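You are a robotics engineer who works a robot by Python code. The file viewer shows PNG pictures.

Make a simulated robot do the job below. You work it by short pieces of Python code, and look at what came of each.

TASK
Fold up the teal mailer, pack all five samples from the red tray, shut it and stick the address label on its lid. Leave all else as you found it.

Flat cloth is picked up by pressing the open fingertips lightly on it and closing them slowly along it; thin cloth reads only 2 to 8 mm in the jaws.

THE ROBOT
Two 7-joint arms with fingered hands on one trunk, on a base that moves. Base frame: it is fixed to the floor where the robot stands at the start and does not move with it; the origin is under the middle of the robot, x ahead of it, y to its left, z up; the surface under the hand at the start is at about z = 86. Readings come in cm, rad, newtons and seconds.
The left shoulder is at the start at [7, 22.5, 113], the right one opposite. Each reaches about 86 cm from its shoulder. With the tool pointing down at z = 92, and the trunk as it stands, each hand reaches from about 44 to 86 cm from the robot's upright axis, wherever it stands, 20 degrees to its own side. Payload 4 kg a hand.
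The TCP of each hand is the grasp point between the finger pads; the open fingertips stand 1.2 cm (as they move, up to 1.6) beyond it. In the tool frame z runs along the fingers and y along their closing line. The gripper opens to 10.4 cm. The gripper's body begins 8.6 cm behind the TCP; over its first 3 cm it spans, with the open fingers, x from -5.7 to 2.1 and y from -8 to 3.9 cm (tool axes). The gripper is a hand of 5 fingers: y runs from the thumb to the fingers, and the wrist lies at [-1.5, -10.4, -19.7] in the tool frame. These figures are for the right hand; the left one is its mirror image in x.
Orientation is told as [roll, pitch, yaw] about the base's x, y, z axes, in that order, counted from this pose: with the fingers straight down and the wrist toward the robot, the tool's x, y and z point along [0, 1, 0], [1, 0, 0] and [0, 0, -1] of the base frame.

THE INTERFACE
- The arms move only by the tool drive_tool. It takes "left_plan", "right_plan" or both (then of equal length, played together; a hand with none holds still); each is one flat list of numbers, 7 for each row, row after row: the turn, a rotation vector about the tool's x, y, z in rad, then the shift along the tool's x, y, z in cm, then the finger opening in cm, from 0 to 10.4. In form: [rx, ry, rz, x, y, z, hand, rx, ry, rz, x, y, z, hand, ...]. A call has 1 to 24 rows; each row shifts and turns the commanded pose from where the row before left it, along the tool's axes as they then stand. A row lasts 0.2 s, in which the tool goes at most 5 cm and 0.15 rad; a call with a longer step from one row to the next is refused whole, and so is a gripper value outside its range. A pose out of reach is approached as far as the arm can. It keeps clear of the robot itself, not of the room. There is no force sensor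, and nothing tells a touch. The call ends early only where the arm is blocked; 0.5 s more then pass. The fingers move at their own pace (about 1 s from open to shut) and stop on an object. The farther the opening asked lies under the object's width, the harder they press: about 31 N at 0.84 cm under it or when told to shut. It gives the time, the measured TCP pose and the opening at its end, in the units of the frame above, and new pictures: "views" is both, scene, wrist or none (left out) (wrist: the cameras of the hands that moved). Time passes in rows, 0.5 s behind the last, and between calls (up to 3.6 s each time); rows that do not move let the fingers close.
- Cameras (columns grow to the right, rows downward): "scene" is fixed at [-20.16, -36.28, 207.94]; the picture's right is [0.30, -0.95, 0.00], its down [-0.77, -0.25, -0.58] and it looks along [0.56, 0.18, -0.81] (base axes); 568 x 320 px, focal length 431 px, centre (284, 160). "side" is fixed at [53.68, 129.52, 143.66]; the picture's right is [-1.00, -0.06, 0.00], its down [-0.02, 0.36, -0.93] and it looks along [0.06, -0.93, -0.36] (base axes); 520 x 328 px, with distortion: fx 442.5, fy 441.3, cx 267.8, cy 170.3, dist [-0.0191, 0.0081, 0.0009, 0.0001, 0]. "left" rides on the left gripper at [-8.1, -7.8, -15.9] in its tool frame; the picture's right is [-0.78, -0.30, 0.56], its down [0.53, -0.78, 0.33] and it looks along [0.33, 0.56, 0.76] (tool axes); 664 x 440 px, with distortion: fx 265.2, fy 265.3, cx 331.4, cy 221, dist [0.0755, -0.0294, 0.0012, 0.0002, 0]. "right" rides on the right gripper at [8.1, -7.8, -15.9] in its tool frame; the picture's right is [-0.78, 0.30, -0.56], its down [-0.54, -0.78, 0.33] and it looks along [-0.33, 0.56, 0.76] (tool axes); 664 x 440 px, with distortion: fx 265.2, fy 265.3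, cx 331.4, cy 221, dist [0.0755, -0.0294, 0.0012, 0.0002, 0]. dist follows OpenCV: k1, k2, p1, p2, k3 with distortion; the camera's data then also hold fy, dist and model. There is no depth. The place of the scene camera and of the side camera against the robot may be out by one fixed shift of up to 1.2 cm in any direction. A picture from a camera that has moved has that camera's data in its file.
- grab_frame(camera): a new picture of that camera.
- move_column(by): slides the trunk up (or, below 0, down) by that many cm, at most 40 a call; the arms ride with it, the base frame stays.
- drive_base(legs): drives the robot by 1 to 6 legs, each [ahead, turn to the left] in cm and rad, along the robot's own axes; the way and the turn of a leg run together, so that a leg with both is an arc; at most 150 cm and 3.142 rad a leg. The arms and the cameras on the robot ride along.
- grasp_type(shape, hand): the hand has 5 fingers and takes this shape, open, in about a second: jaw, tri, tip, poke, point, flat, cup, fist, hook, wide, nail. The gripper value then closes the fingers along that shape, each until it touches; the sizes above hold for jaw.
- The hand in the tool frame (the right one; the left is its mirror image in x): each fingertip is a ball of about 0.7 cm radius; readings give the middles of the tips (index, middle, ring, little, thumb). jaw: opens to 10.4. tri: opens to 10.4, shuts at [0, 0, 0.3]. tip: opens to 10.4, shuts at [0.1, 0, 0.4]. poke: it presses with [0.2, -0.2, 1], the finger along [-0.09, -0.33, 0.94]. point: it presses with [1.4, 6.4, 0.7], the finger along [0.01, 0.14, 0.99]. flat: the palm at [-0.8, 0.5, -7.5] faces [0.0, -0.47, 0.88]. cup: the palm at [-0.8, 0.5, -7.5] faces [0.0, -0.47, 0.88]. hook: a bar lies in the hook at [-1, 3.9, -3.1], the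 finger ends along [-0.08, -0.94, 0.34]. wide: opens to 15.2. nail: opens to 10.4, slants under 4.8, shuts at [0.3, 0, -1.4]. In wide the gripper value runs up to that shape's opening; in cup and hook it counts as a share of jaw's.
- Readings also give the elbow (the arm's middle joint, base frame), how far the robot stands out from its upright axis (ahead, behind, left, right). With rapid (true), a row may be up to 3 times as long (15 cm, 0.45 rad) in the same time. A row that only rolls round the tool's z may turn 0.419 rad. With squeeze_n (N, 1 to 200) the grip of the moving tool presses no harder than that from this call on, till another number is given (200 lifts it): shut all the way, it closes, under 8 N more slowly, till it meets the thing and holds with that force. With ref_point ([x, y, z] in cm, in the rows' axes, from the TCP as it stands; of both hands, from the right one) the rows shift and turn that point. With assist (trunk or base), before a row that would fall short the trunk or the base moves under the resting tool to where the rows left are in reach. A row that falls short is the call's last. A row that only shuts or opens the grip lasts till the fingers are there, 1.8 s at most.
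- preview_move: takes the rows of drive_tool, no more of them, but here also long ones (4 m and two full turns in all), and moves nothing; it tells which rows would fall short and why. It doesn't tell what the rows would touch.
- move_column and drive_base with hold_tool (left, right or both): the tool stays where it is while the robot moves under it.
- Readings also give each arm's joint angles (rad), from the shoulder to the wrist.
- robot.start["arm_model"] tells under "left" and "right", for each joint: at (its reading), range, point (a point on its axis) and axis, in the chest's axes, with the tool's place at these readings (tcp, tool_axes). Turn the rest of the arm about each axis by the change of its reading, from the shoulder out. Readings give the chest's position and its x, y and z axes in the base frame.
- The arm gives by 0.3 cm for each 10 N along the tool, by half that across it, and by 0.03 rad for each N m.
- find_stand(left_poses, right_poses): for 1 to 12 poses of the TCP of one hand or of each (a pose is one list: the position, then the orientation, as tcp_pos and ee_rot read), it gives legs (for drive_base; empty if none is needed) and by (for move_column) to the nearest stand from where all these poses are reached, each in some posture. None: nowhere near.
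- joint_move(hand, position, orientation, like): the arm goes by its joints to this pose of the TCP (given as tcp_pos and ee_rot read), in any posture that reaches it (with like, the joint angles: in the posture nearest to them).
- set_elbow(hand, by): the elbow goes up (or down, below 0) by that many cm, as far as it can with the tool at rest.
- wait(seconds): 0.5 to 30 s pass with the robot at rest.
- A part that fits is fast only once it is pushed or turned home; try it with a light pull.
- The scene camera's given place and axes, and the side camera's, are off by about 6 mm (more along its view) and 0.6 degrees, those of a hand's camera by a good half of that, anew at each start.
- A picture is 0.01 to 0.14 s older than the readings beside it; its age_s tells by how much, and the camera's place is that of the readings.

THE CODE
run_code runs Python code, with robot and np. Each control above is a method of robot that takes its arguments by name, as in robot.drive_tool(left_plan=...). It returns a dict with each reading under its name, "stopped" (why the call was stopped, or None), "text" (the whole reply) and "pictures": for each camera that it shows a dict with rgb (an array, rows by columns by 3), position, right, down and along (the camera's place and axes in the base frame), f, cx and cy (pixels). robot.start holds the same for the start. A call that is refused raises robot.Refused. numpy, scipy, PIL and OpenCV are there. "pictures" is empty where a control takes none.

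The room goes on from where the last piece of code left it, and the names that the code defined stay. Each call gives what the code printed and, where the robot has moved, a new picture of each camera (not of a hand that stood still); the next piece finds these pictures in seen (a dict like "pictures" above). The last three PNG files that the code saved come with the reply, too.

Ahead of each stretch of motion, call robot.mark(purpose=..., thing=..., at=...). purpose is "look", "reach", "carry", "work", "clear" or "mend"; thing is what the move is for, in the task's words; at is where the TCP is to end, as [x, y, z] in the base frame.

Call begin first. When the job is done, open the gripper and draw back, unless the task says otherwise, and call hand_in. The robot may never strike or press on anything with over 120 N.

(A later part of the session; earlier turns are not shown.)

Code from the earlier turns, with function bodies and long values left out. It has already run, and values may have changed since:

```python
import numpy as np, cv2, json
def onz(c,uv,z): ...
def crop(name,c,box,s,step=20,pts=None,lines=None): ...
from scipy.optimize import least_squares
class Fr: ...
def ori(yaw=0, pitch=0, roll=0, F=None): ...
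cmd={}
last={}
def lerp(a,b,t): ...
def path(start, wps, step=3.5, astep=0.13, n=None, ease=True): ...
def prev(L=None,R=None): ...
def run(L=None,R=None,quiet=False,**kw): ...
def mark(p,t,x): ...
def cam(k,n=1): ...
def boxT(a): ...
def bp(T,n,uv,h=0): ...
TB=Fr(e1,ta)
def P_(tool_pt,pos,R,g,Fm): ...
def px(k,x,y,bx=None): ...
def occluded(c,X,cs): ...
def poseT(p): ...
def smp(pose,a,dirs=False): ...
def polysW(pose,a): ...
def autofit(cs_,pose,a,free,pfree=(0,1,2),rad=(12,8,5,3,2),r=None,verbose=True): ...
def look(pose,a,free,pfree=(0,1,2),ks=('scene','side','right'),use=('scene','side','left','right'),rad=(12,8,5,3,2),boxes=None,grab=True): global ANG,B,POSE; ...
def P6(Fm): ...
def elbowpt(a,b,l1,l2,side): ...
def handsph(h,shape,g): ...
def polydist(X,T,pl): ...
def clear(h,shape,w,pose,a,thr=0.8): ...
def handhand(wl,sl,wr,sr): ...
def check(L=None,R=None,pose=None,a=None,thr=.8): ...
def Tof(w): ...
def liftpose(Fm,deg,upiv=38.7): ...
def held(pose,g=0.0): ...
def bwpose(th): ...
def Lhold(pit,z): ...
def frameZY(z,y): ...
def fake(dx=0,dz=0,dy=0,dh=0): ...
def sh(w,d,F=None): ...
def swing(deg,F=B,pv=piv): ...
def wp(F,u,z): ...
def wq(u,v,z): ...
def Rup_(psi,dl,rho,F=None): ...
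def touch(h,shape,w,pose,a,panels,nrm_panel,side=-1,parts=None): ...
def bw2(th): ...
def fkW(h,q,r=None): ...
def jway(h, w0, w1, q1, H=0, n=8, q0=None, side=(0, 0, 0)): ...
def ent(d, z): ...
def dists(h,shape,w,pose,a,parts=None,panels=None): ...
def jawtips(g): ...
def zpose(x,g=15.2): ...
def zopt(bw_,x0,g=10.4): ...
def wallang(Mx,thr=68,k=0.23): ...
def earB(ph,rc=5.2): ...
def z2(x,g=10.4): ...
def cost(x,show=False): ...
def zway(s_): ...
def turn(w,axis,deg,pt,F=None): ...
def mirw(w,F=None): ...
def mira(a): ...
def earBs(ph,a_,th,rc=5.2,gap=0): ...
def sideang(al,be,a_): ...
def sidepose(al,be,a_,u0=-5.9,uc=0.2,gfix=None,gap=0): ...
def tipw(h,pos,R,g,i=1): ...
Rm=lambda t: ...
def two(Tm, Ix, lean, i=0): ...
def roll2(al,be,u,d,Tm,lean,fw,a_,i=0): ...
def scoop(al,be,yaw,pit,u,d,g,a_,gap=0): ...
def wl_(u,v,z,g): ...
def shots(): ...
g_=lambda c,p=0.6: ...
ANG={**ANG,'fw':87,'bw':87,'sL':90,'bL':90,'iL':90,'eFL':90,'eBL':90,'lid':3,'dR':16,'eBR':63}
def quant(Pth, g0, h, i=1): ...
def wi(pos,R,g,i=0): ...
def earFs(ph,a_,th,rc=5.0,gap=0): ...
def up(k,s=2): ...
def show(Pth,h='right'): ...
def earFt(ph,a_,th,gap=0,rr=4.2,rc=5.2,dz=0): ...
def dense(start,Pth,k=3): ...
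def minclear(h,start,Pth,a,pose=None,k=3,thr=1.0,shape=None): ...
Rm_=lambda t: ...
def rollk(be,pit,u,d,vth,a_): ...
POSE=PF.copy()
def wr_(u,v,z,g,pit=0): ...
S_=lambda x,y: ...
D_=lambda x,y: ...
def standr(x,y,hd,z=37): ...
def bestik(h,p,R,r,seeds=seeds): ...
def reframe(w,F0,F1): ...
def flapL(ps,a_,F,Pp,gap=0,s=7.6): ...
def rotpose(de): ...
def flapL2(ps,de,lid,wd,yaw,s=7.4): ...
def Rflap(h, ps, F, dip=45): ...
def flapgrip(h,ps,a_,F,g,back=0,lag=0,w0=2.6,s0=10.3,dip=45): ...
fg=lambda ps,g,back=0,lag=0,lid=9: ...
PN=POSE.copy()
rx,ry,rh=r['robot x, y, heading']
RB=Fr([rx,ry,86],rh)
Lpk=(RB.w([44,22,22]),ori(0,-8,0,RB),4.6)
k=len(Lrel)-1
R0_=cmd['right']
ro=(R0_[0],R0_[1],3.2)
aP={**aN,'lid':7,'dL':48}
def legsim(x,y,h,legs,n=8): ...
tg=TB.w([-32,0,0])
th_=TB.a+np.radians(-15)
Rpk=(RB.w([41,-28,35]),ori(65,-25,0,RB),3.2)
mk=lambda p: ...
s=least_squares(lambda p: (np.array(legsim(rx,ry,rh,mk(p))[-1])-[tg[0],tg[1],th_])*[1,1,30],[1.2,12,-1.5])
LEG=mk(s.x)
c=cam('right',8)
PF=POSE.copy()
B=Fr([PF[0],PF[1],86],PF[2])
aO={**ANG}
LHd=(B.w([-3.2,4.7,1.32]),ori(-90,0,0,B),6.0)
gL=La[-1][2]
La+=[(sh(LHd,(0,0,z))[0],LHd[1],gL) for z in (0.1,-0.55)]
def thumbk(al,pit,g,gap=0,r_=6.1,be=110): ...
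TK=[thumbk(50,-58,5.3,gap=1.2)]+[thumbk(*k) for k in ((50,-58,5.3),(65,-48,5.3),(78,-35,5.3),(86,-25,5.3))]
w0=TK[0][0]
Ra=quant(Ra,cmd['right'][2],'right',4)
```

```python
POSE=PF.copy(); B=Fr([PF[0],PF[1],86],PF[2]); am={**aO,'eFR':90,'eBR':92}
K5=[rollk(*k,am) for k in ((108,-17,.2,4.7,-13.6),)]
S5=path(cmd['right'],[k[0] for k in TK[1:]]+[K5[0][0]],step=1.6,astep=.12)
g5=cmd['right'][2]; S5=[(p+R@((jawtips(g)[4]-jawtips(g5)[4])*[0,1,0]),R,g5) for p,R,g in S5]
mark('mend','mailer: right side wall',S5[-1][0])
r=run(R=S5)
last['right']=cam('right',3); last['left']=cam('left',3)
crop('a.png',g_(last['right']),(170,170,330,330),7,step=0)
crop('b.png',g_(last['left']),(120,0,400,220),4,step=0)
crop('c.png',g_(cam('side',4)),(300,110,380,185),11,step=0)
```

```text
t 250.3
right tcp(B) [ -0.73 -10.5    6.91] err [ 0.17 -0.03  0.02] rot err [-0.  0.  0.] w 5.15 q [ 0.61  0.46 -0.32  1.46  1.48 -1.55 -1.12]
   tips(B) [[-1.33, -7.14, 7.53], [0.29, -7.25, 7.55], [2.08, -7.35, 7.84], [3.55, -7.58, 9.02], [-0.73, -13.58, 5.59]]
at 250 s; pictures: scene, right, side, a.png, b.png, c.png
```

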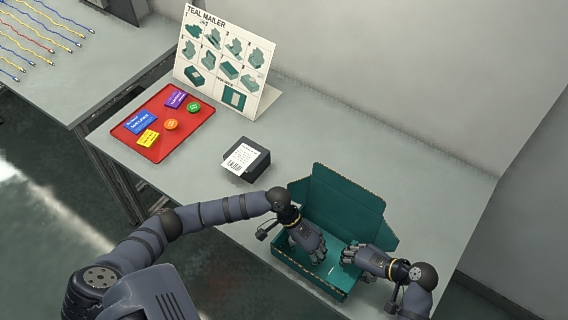

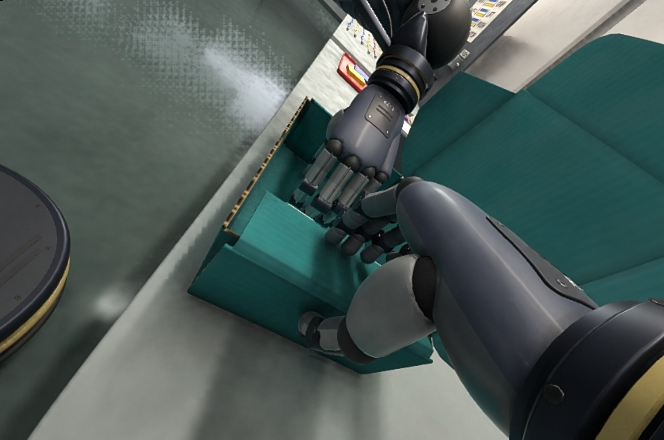

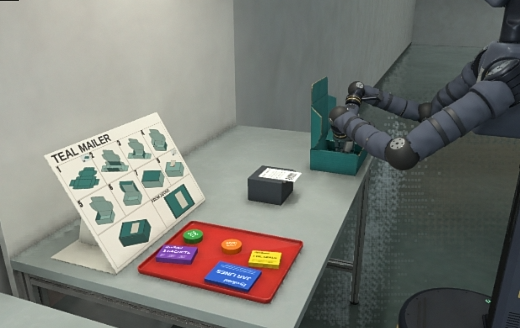

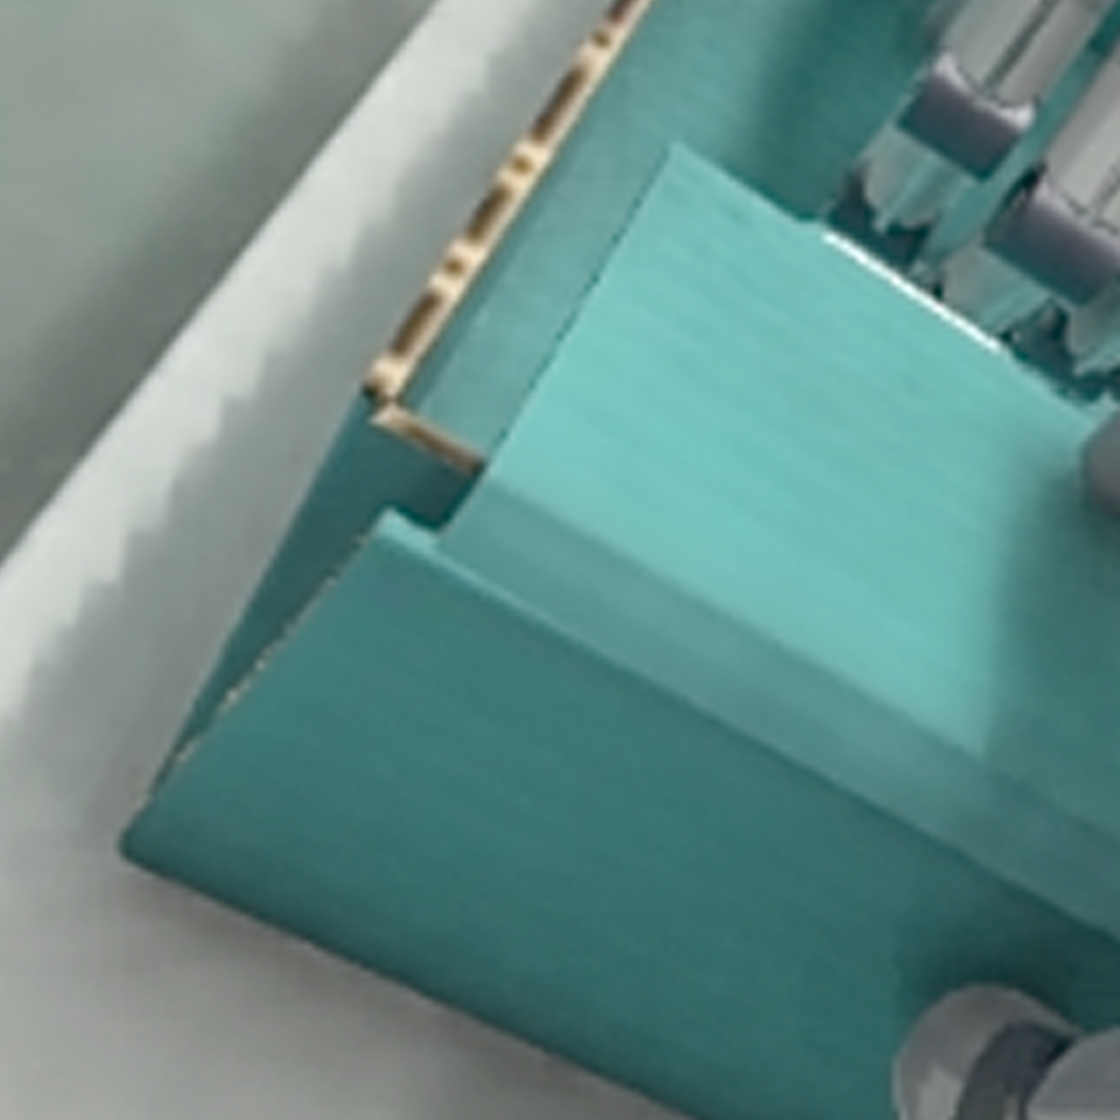

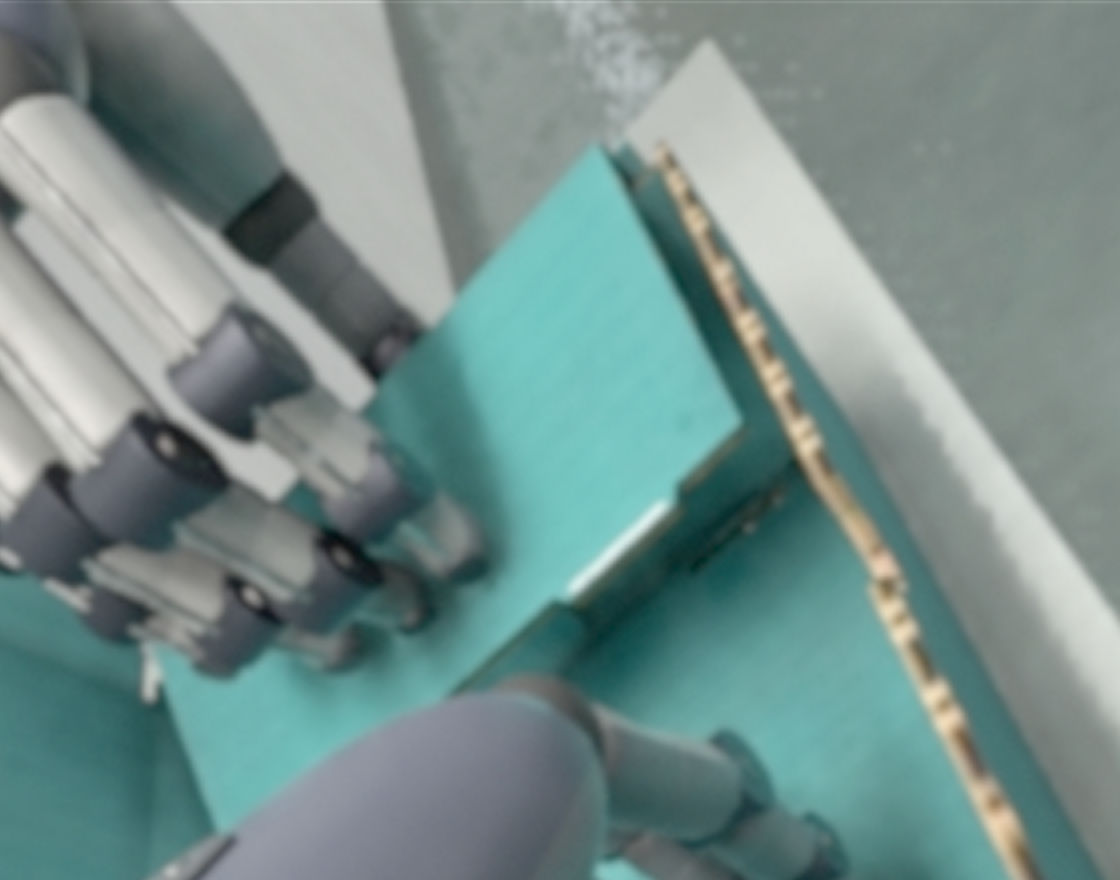

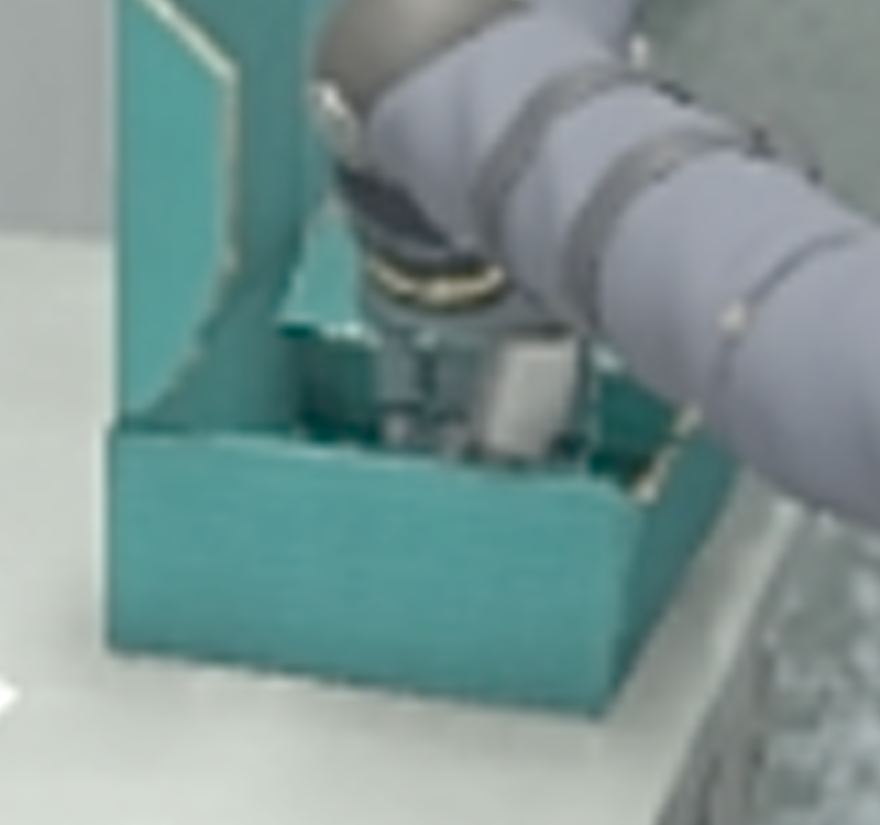

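```python
c=last['right']; o={}
for nm,xy,z in (('ear root',(380,415),7.3),('ear on',(478,466),7.3),('fw corner',(376,385),7.7),('outer top',(387,512),7.7),('outer foot',(118,850),0)):
    o[nm]=B.l(onz(c,px('right',*xy,((170,170,330,330),7)),86+z)); print(nm,o[nm])
dv=((o['ear root'][1]+12.3)+(o['outer foot'][1]+12.65))/2; du=o['outer foot'][0]+7.8
print(dv,du)
```

```text
ear root [ -8.33 -12.18   7.3 ]
ear on [ -7.48 -12.14   7.3 ]
fw corner [ -8.5  -12.27   7.7 ]
outer top [ -7.93 -13.28   7.7 ]
outer foot [ -7.81 -12.52   0.  ]
0.12452006883692146 -0.014843292699174171
at 250 s; pictures: none, as the robot has not moved
```

```python
PF0=PF.copy(); PF[:2]+=(B.R@[0,0.42,0])[:2]; B=Fr([PF[0],PF[1],86],PF[2])
K5=[rollk(*k,am) for k in ((112,-16,.2,4.5,-13.52),(124,-12,.2,4.15,-13.5),(137,-9,.2,3.95,-13.5))]
S5=quant([k[0] for k in K5],cmd['right'][2],'right',4); print([round(w[2],2) for w in S5])
mark('mend','mailer: right inner wall',B.w([-.9,-12.4,1.8]))
r=run(R=S5)
err=B.R.T@(np.array(r['right_tcp_pos'])-cmd['right'][0])
if err[2]<0.3:
    g0=cmd['right'][2]
    S6=[wr_(-.9,-11.2,4.8,g0,-6.5),wr_(-.9,-11.3,3.6,g0,-3.5),wr_(-.9,-11.4,2.5,g0,-1),wr_(-.9,-11.5,1.78,g0),wr_(-.9,-12.0,1.75,1.5),wr_(-.9,-12.42,1.8,0),wr_(-.9,-12.42,1.8,0),wr_(-.9,-12.42,1.8,0)]
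    r=run(R=S6); print(r['right_fingertips']); print([l for l in r['text'].split('\n') if not l.startswith(('left','right'))])
last['left']=cam('left',6)
crop('b.png',g_(last['left']),(200,20,380,200),6,step=0)
```

```text
[4.62, 3.94, 3.32]
t 251.4
right tcp(B) [ -0.71 -11.41   5.7 ] err [ 0.19 -0.27  0.06] rot err [-0.01 -0.   -0.  ] w 2.38 q [ 0.64  0.48 -0.4   1.49  1.38 -1.57 -1.06]
   tips(B) [[-1.3, -10.08, 5.73], [0.37, -9.77, 5.76], [2.04, -9.74, 5.87], [3.62, -9.77, 7.13], [-0.75, -12.39, 5.53]]
t 253.5
right tcp(B) [ -1.15 -12.35   1.82] err [-0.25  0.07  0.02] rot err [-0.  0.  0.] w 1.49 q [ 0.64  0.48 -0.49  1.46  1.26 -1.56 -1.06]
   tips(B) [[-1.74, -9.97, 1.3], [-0.09, -9.97, 1.45], [1.53, -10.12, 1.75], [3.19, -10.3, 2.97], [-1.15, -13.01, 1.54]]
[[0.58, 2.38, 0.52], [-1.07, 2.37, 0.37], [-2.69, 2.21, 0.06], [-4.34, 2.03, -1.16], [0.0, -0.66, 0.28]]
['time_s: 253.5', 'trunk travel left (down, up): [-72.5, 21.5]', 'robot x, y, heading: [-15.64, -12.79, -0.275]', 'stands out: [59.7, 27.0, 40.6, 44.5]', 'chest position: [-15.83, -12.42, 122.96]', 'chest axes: [[0.962, -0.2731, 0.0013], [0.2731, 0.962, -0.0005], [-0.0011, 0.0008, 1.0]]']
at 254 s; pictures: scene, right, side, b.png
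```

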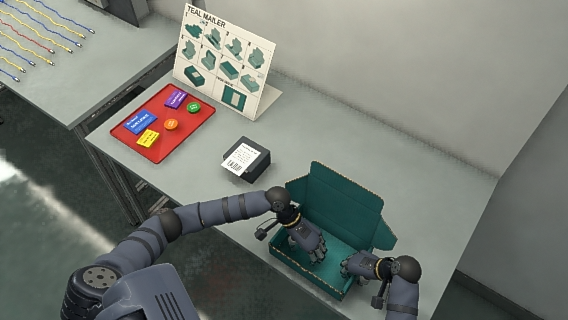

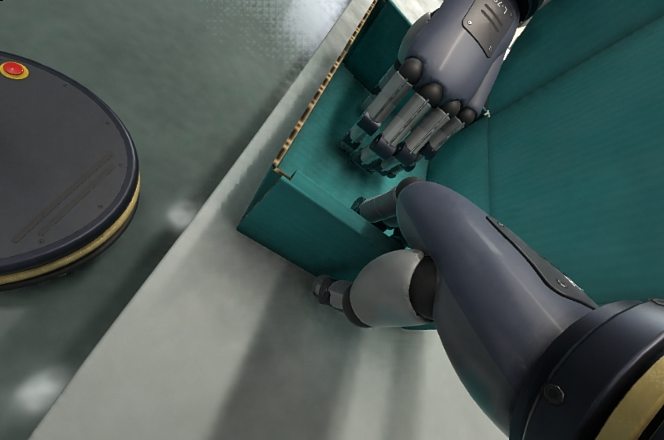

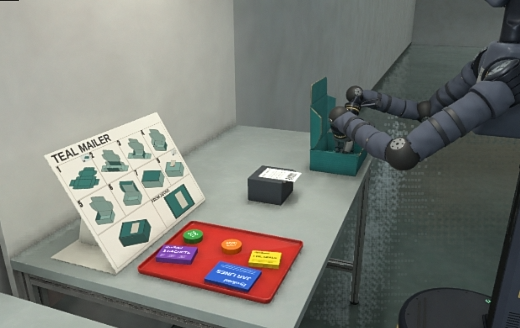

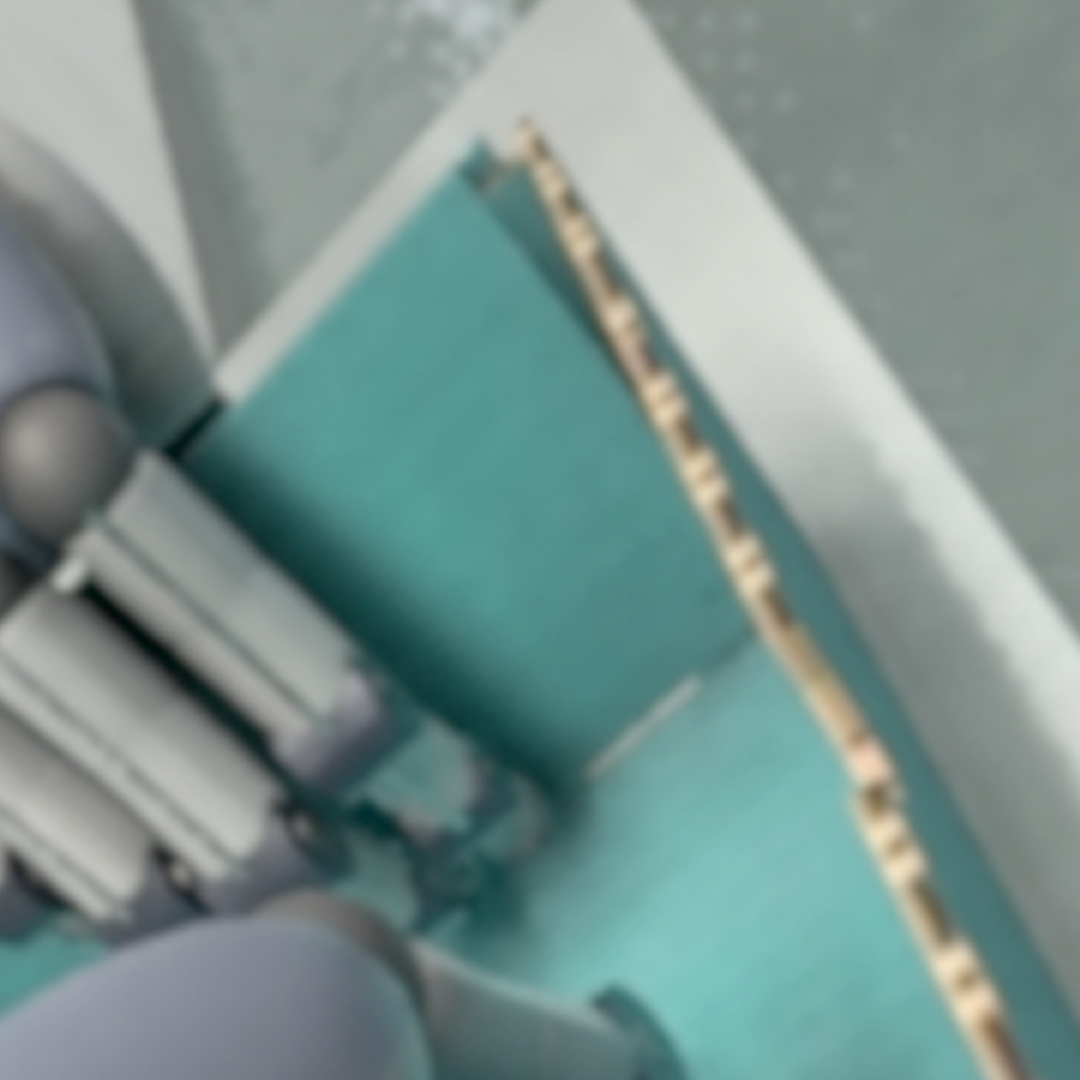

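```python
r=run(R=[wr_(-.9,-12.3,2.05,0),wr_(-.9,-12.3,2.3,0),wr_(-.9,-12.3,2.3,0)],squeeze_n=200); print(r['right_fingertips'])
last['left']=cam('left',6)
crop('b.png',g_(last['left']),(200,20,380,200),6,step=0)
crop('a.png',g_(cam('right',3)),(220,130,400,330),5.5,step=0)
```

```text
t 254.5
right tcp(B) [ -0.99 -12.53   1.85] err [-0.09 -0.23 -0.45] rot err [-0.01  0.01  0.  ] w 1.29 q [ 0.65  0.48 -0.49  1.46  1.26 -1.57 -1.06]
   tips(B) [[-1.5, -10.74, 1.51], [0.02, -10.65, 1.57], [1.71, -10.68, 1.79], [3.29, -10.74, 3.11], [-0.96, -12.57, 1.82]]
[[0.5, 1.79, 0.33], [-1.02, 1.87, 0.26], [-2.71, 1.84, 0.02], [-4.28, 1.76, -1.31], [-0.03, -0.04, 0.03]]
at 255 s; pictures: scene, side, b.png, a.png
```

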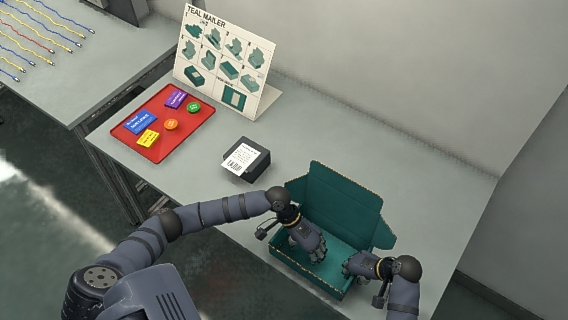

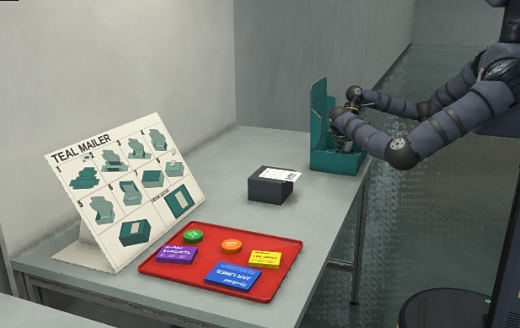

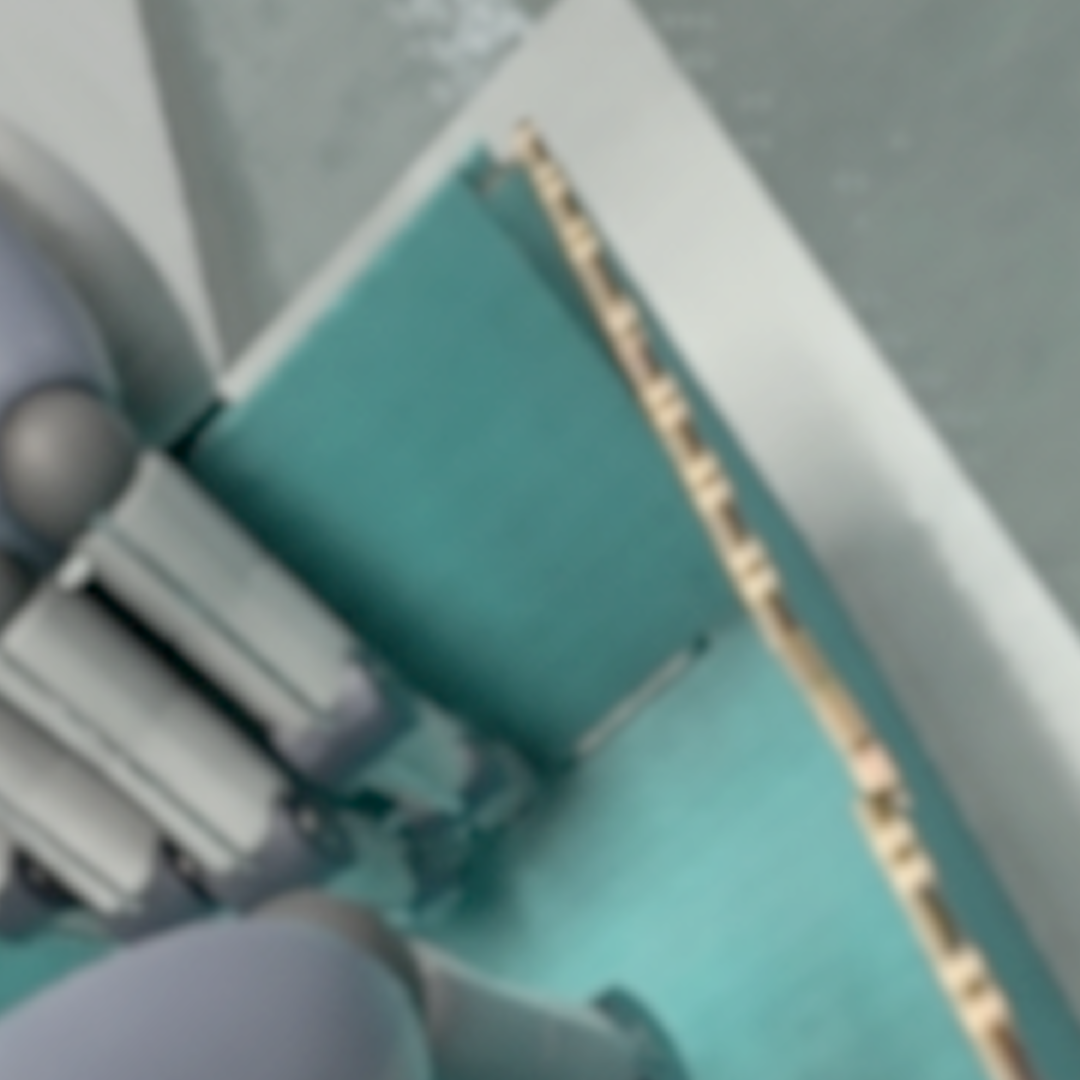

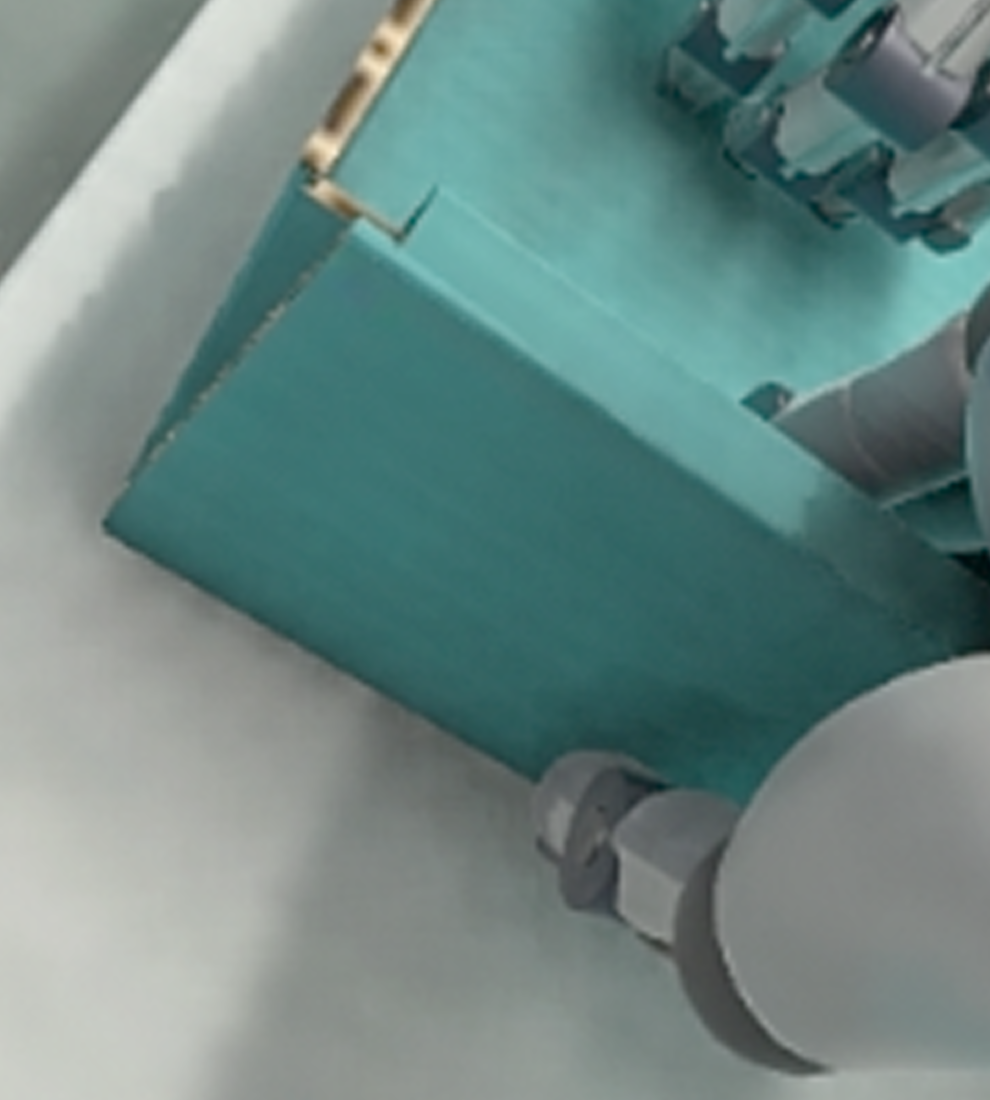

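```python
run(R=[wr_(-.9,-12.15,1.9,0),wr_(-.9,-12.0,1.6,0)],quiet=True)
r=run(R=[wr_(-.9,-11.95,1.5,0),wr_(-.9,-11.9,1.38,0),wr_(-.9,-11.9,1.38,0)],squeeze_n=8)
p1=cam('left',6)
r=run(R=[wr_(-.9,-11.9,1.5,1.8),wr_(-.9,-11.9,2.8,3.2),wr_(-.9,-11.9,5.8,3.2),wr_(-.9,-12.0,8.6,3.2),wr_(-.9,-12.9,9.9,3.2),wr_(-.9,-13.8,9.9,3.2)],squeeze_n=200)
last['left']=cam('left',6); last['right']=cam('right',4)
crop('a.png',g_(p1),(260,100,340,170),12,step=0)
crop('b.png',g_(last['left']),(140,20,380,220),5,step=0)
crop('c.png',g_(last['right']),(190,170,400,360),5.5,step=0,lines=polysW(PF,{**sideang(90,180,am),'eFR':90,'eBR':90}))
```

```text
t 256.2
right tcp(B) [ -0.87 -12.32   1.57] err [ 0.03 -0.42  0.19] rot err [-0.01  0.    0.  ] w 1.22 q [ 0.65  0.47 -0.49  1.46  1.25 -1.55 -1.06]
   tips(B) [[-1.45, -10.64, 1.25], [0.23, -10.43, 1.31], [1.9, -10.52, 1.62], [3.48, -10.58, 2.77], [-0.87, -12.79, 1.38]]
t 257.9
right tcp(B) [ -0.8  -13.79  10.01] err [0.1  0.01 0.11] rot err [-0.  0.  0.] w 3.3 q [ 0.75  0.52 -0.44  1.55  1.34 -1.7  -0.94]
   tips(B) [[-1.36, -11.44, 9.6], [0.27, -11.45, 9.55], [1.88, -11.36, 9.9], [3.43, -11.11, 11.27], [-0.75, -16.32, 9.75]]
at 258 s; pictures: scene, right, side, a.png, b.png, c.png
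```

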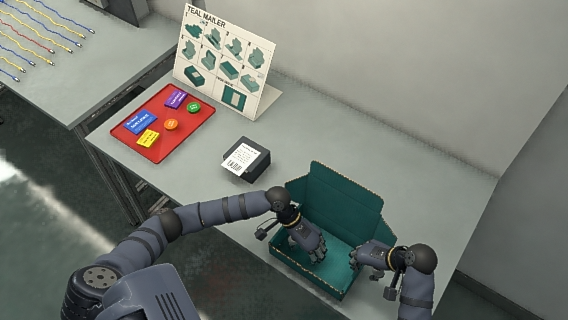

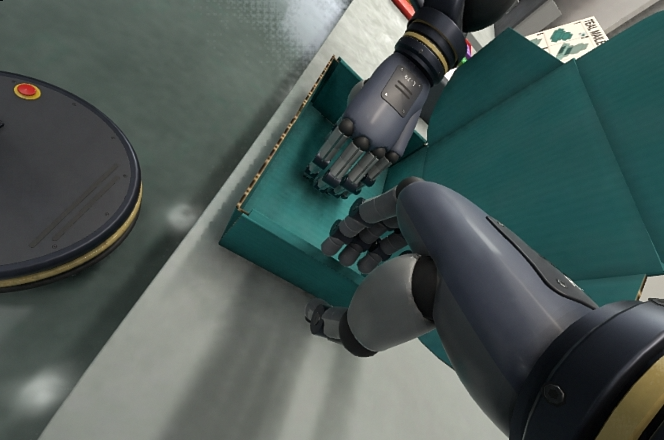

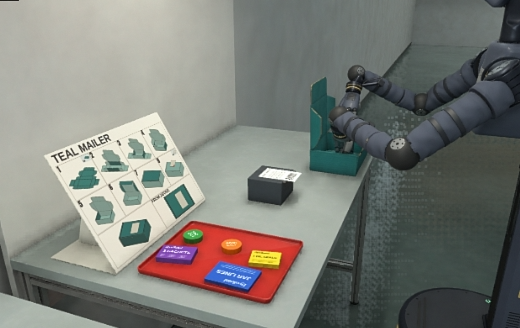

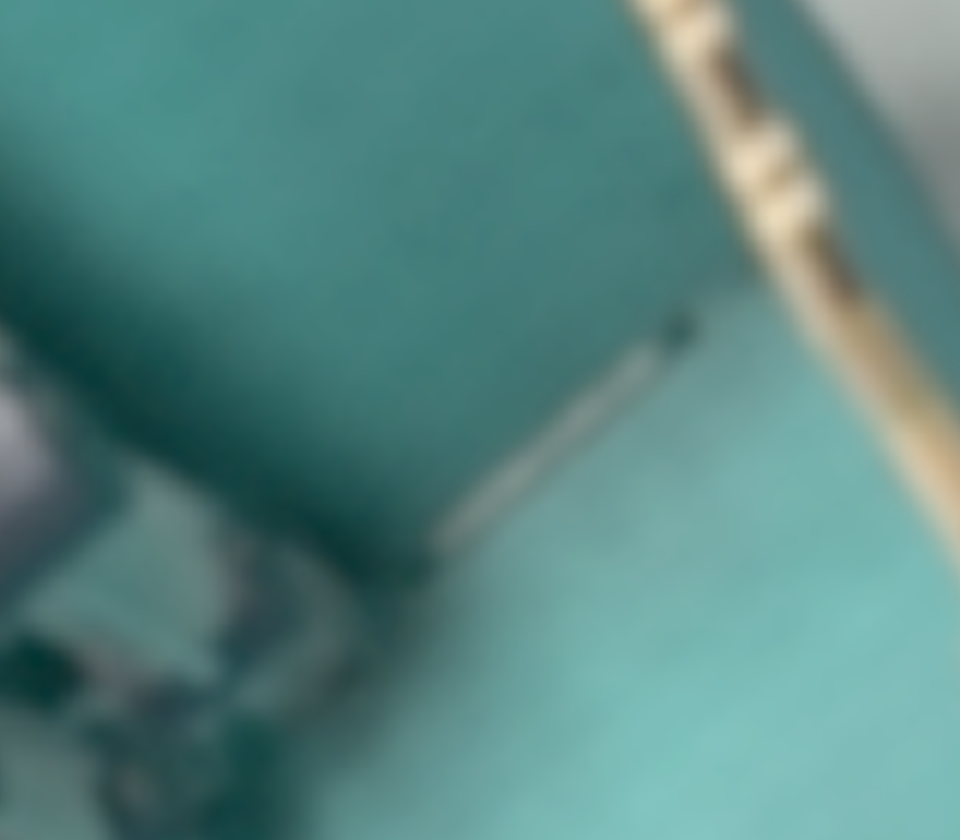

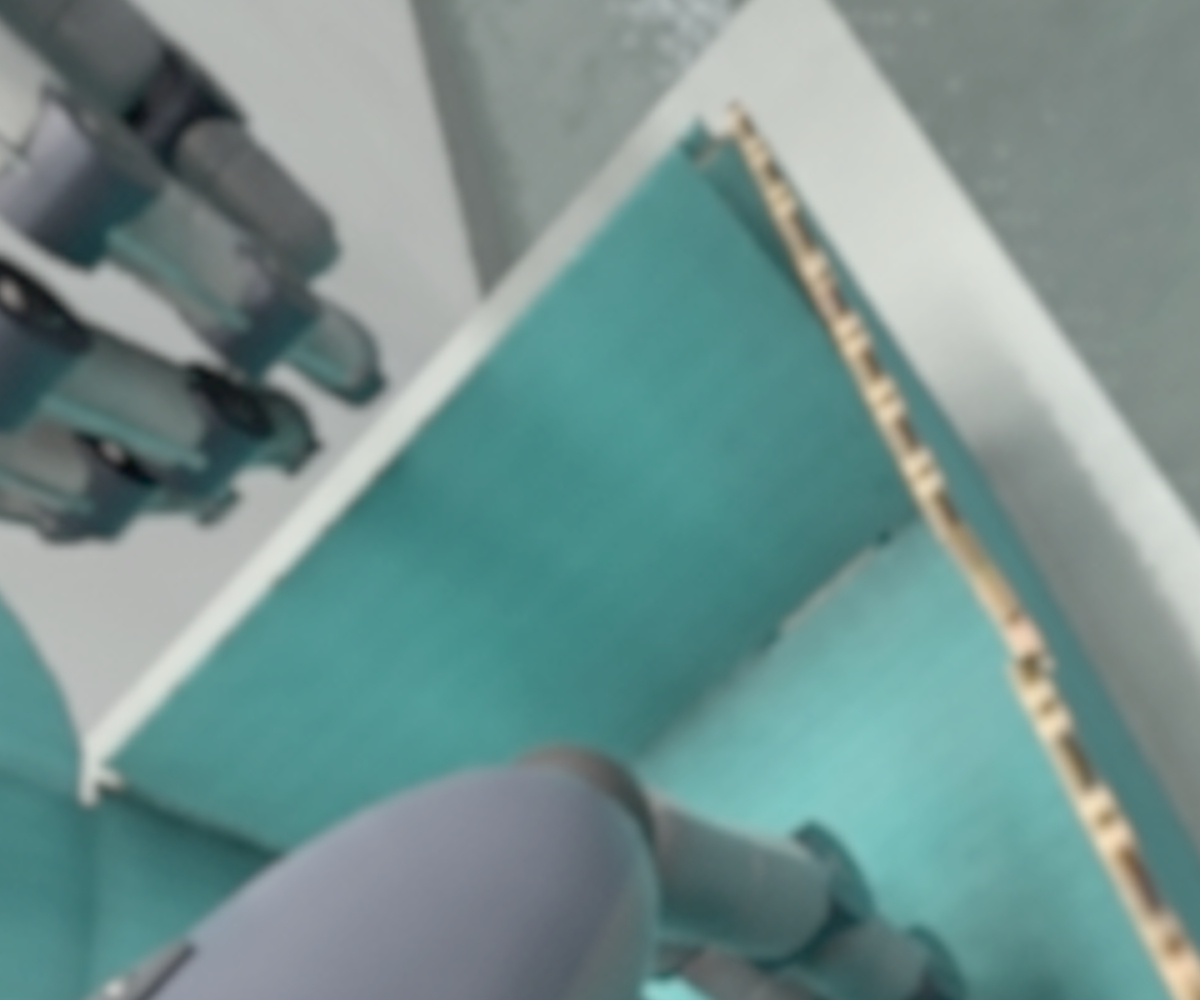

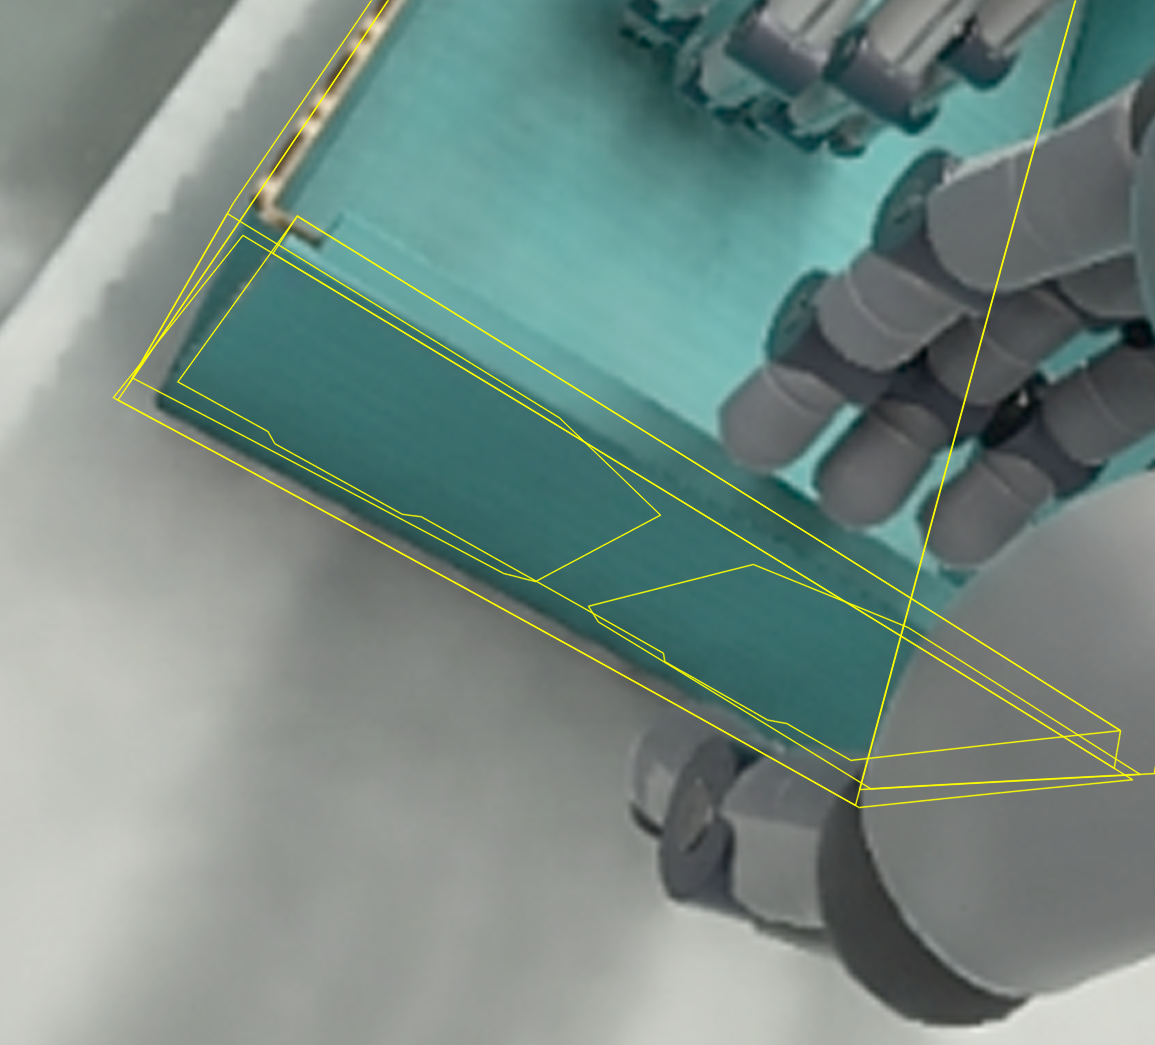

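```python
c=last['right']; bx=((190,170,400,360),5.5); vs={}
for nm,xy in (('in1',(347,215)),('in2',(700,432)),('out1',(285,242)),('out2',(600,432))):
    vs[nm]=B.l(onz(c,px('right',*xy,bx),86+7.85)); print(nm,vs[nm])
vin=vs['in2'][1]; vt=vin-0.28; print('target',vt)
vT=vt-2.32
mark('work','mailer: right inner wall',B.w([-.7,vT,8.2]))
r=run(R=[wr_(-.7,vT,9.3,3.2),wr_(-.7,vT,8.7,3.2),wr_(-.7,vT,8.2,3.2)])
print(r['right_fingertips'])
p2=cam('left',6)
crop('a.png',g_(last['left']),(260,100,340,170),12,step=0); crop('b.png',g_(p2),(260,100,340,170),12,step=0)
crop('c.png',g_(cam('right',3)),(190,170,400,360),5,step=0)
```

```text
in1 [ -7.29 -11.65   7.85]
in2 [ -1.33 -11.58   7.85]
out1 [ -7.77 -12.47   7.85]
out2 [ -2.77 -12.44   7.85]
target -11.856281186677823
t 258.9
right tcp(B) [ -0.58 -13.99   9.01] err [0.12 0.19 0.81] rot err [ 0.01 -0.    0.  ] w 3.43 q [ 0.74  0.52 -0.44  1.52  1.34 -1.67 -0.98]
   tips(B) [[-1.18, -11.84, 8.67], [0.5, -11.64, 8.59], [2.11, -11.56, 8.94], [3.64, -11.32, 10.32], [-0.51, -16.41, 8.67]]
[[0.6, 2.15, 0.36], [-1.08, 2.34, 0.45], [-2.69, 2.42, 0.1], [-4.23, 2.67, -1.27], [-0.06, -2.42, 0.32]]
at 259 s; pictures: scene, right, side, a.png, b.png, c.png
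```

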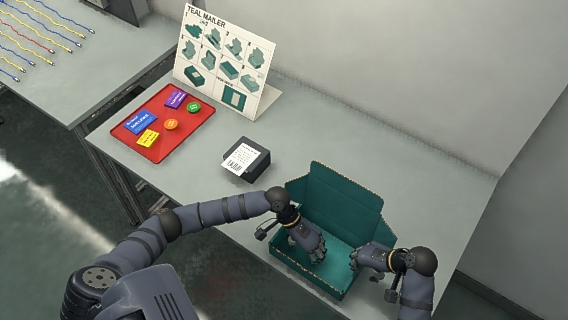

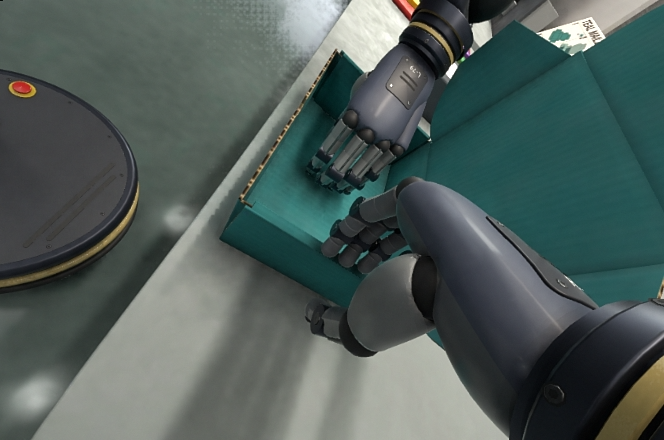

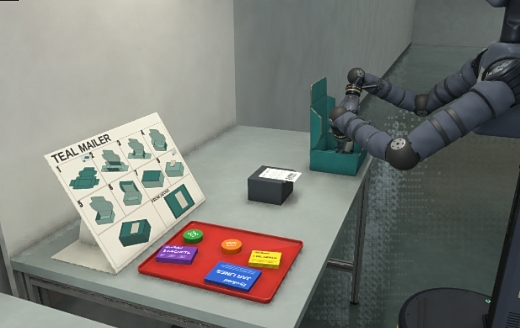

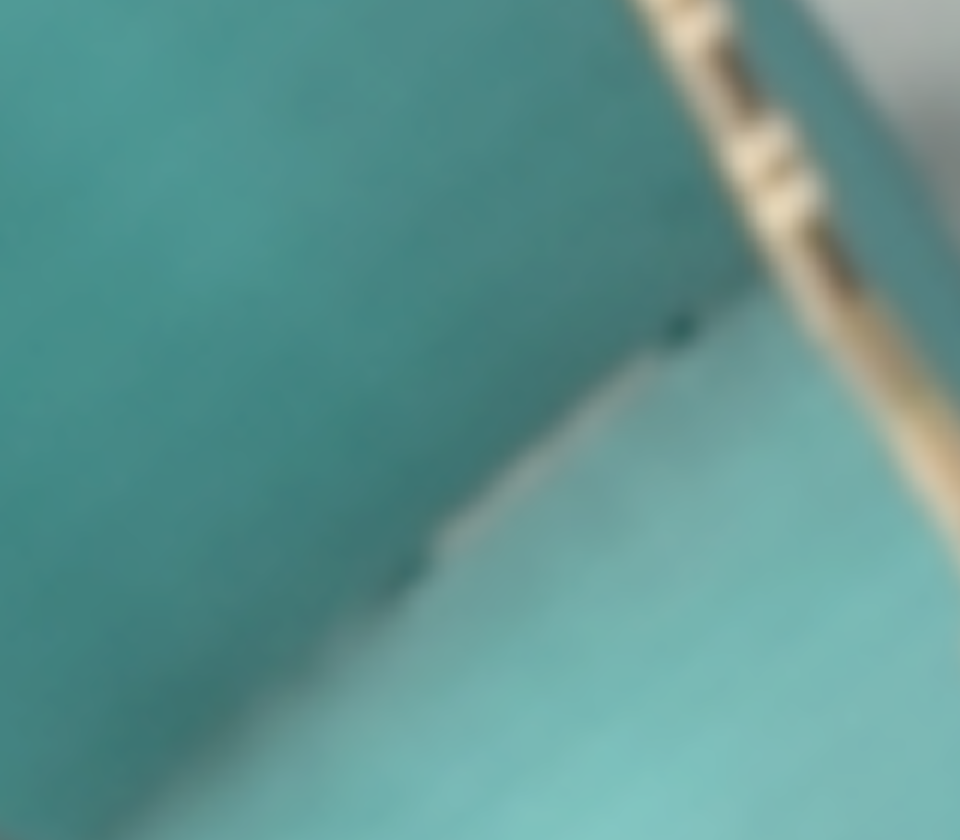

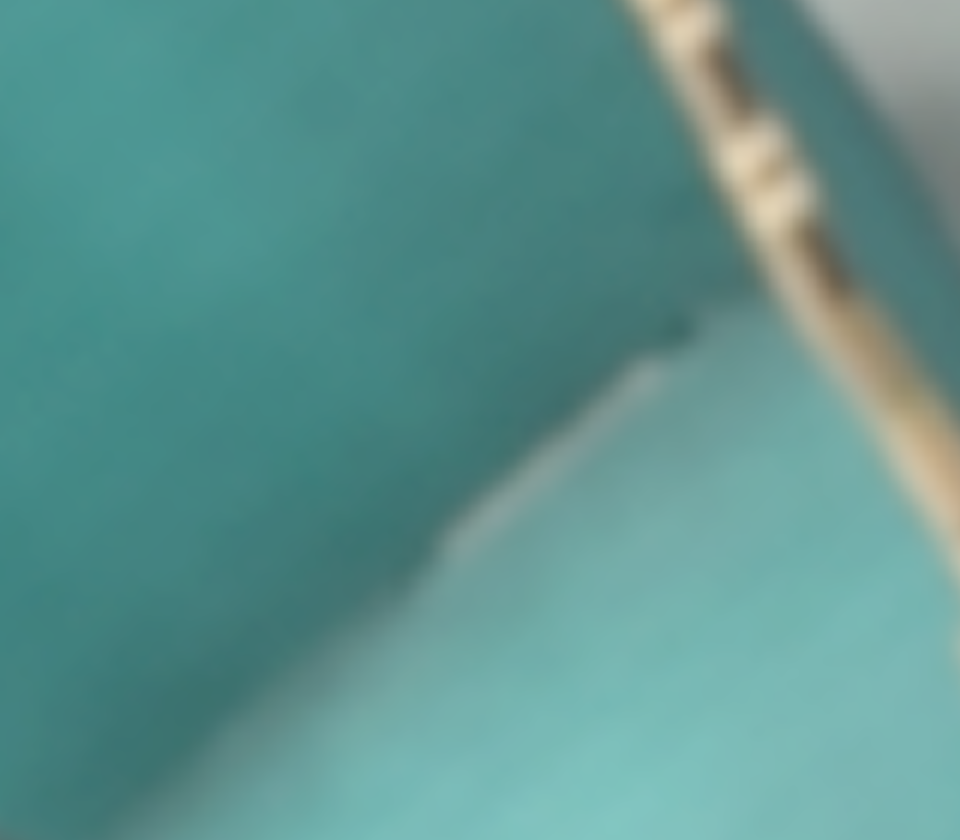

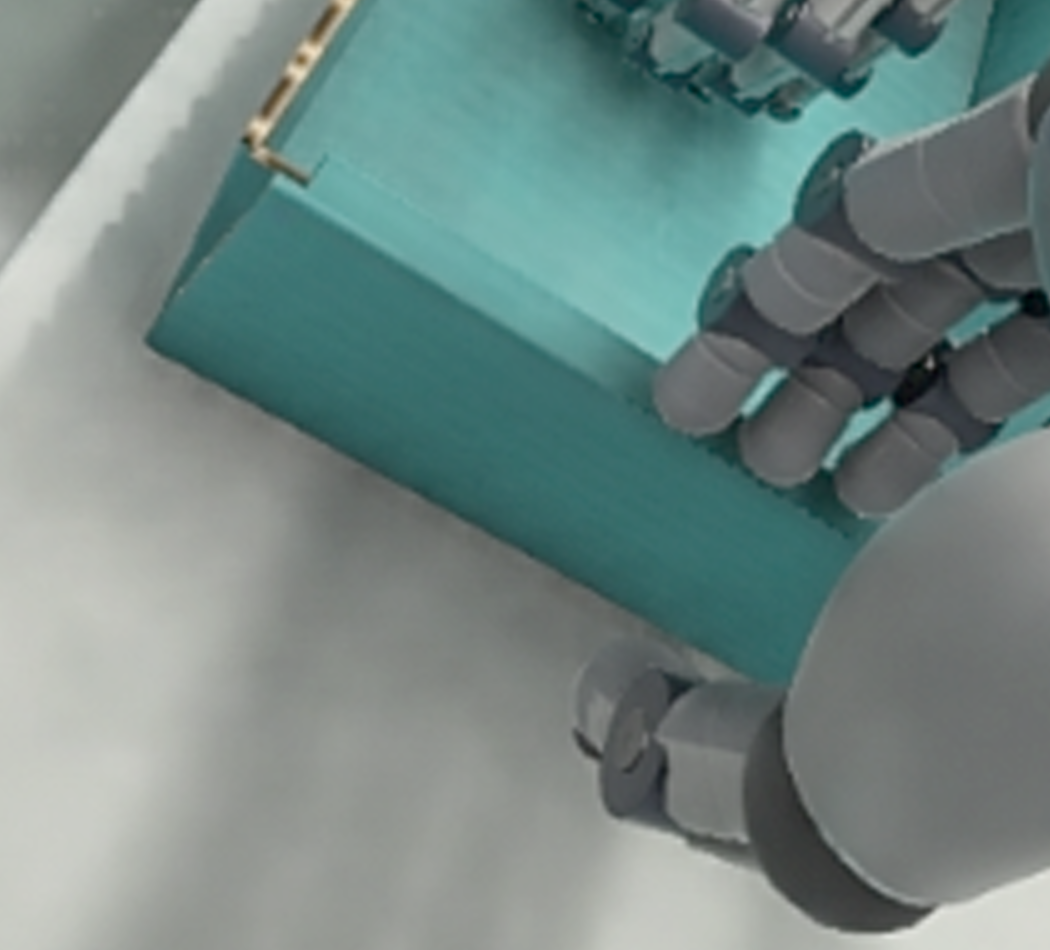

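```python
Rhold=(cmd['right'][0]+[0,0,.45],cmd['right'][1],cmd['right'][2])
PF[:2]+=(B.R@[0.45,0.27,0])[:2]; B=Fr([PF[0],PF[1],86],PF[2]); POSE=PF.copy()
aC={**sideang(90,180,am),'eFR':90,'eBR':90,'fw':88,'bw':87,'lid':4,'dL':49,'dR':17}
gL=cmd['left'][2]; RL=ori(-90,0,0,B)
wT=P_(jawtips(gL)[4]*[-1,1,1],(-2.4,12.1,9.7),RL,gL,B)
La=path(cmd['left'],[sh(cmd['left'],(0,0,2)),sh(cmd['left'],(0.3,0.3,8)),sh(wT,(0,-1.2,.2)),wT],step=3.4)
print(minclear('left',La[0],La[1:],aC,thr=1.5))
mark('reach','mailer: left inner wall',wT[0])
run(L=La,R=[Rhold]*len(La))
look(PF,aC,['fw','bw'],pfree=(0,1,2),ks=('scene','left','right'),boxes={'scene':((230,110,420,320),4.5),'left':((230,150,520,440),4),'right':((260,30,460,220),5.5)})
```

```text
{'bL': (1.1, 'th', 3.0), 'iL': (1.1, 'th', 3.0), 'sL': (1.2, 'th', 3.0), 'dL': (1.5, 'palm', 3.0)}
t 260.9
left tcp(B) [-2.41  8.57  9.87] err [-0.01  0.1  -0.1 ] rot err [-0. -0.  0.] w 5.68 q [ 1.    0.46 -0.92  1.51  1.48 -1.41 -0.78]
   tips(B) [[-3.09, 4.98, 9.5], [-1.31, 5.03, 9.49], [0.26, 4.92, 9.92], [1.95, 4.71, 11.11], [-2.39, 12.29, 9.52]]
right tcp(B) [ -1.04 -14.32   9.17] err [0.11 0.13 0.52] rot err [0.01 0.   0.  ] w 3.28 q [ 0.74  0.52 -0.44  1.53  1.34 -1.68 -0.97]
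   tips(B) [[-1.61, -12.01, 8.73], [0.04, -11.97, 8.73], [1.65, -11.89, 9.08], [3.19, -11.65, 10.45], [-0.98, -16.73, 8.84]]
pose [ 36.31 -30.85  -0.31   0.     0.     0.  ] yaw -17.6 TB [ 11.23 -20.18   0.  ] {'fw': '89.0+-0.6', 'bw': '86.5+-0.1'} n [128, 172, 94, 102] med 0.47
at 261 s; pictures: scene, left, side, a.png, b.png, c.png
```

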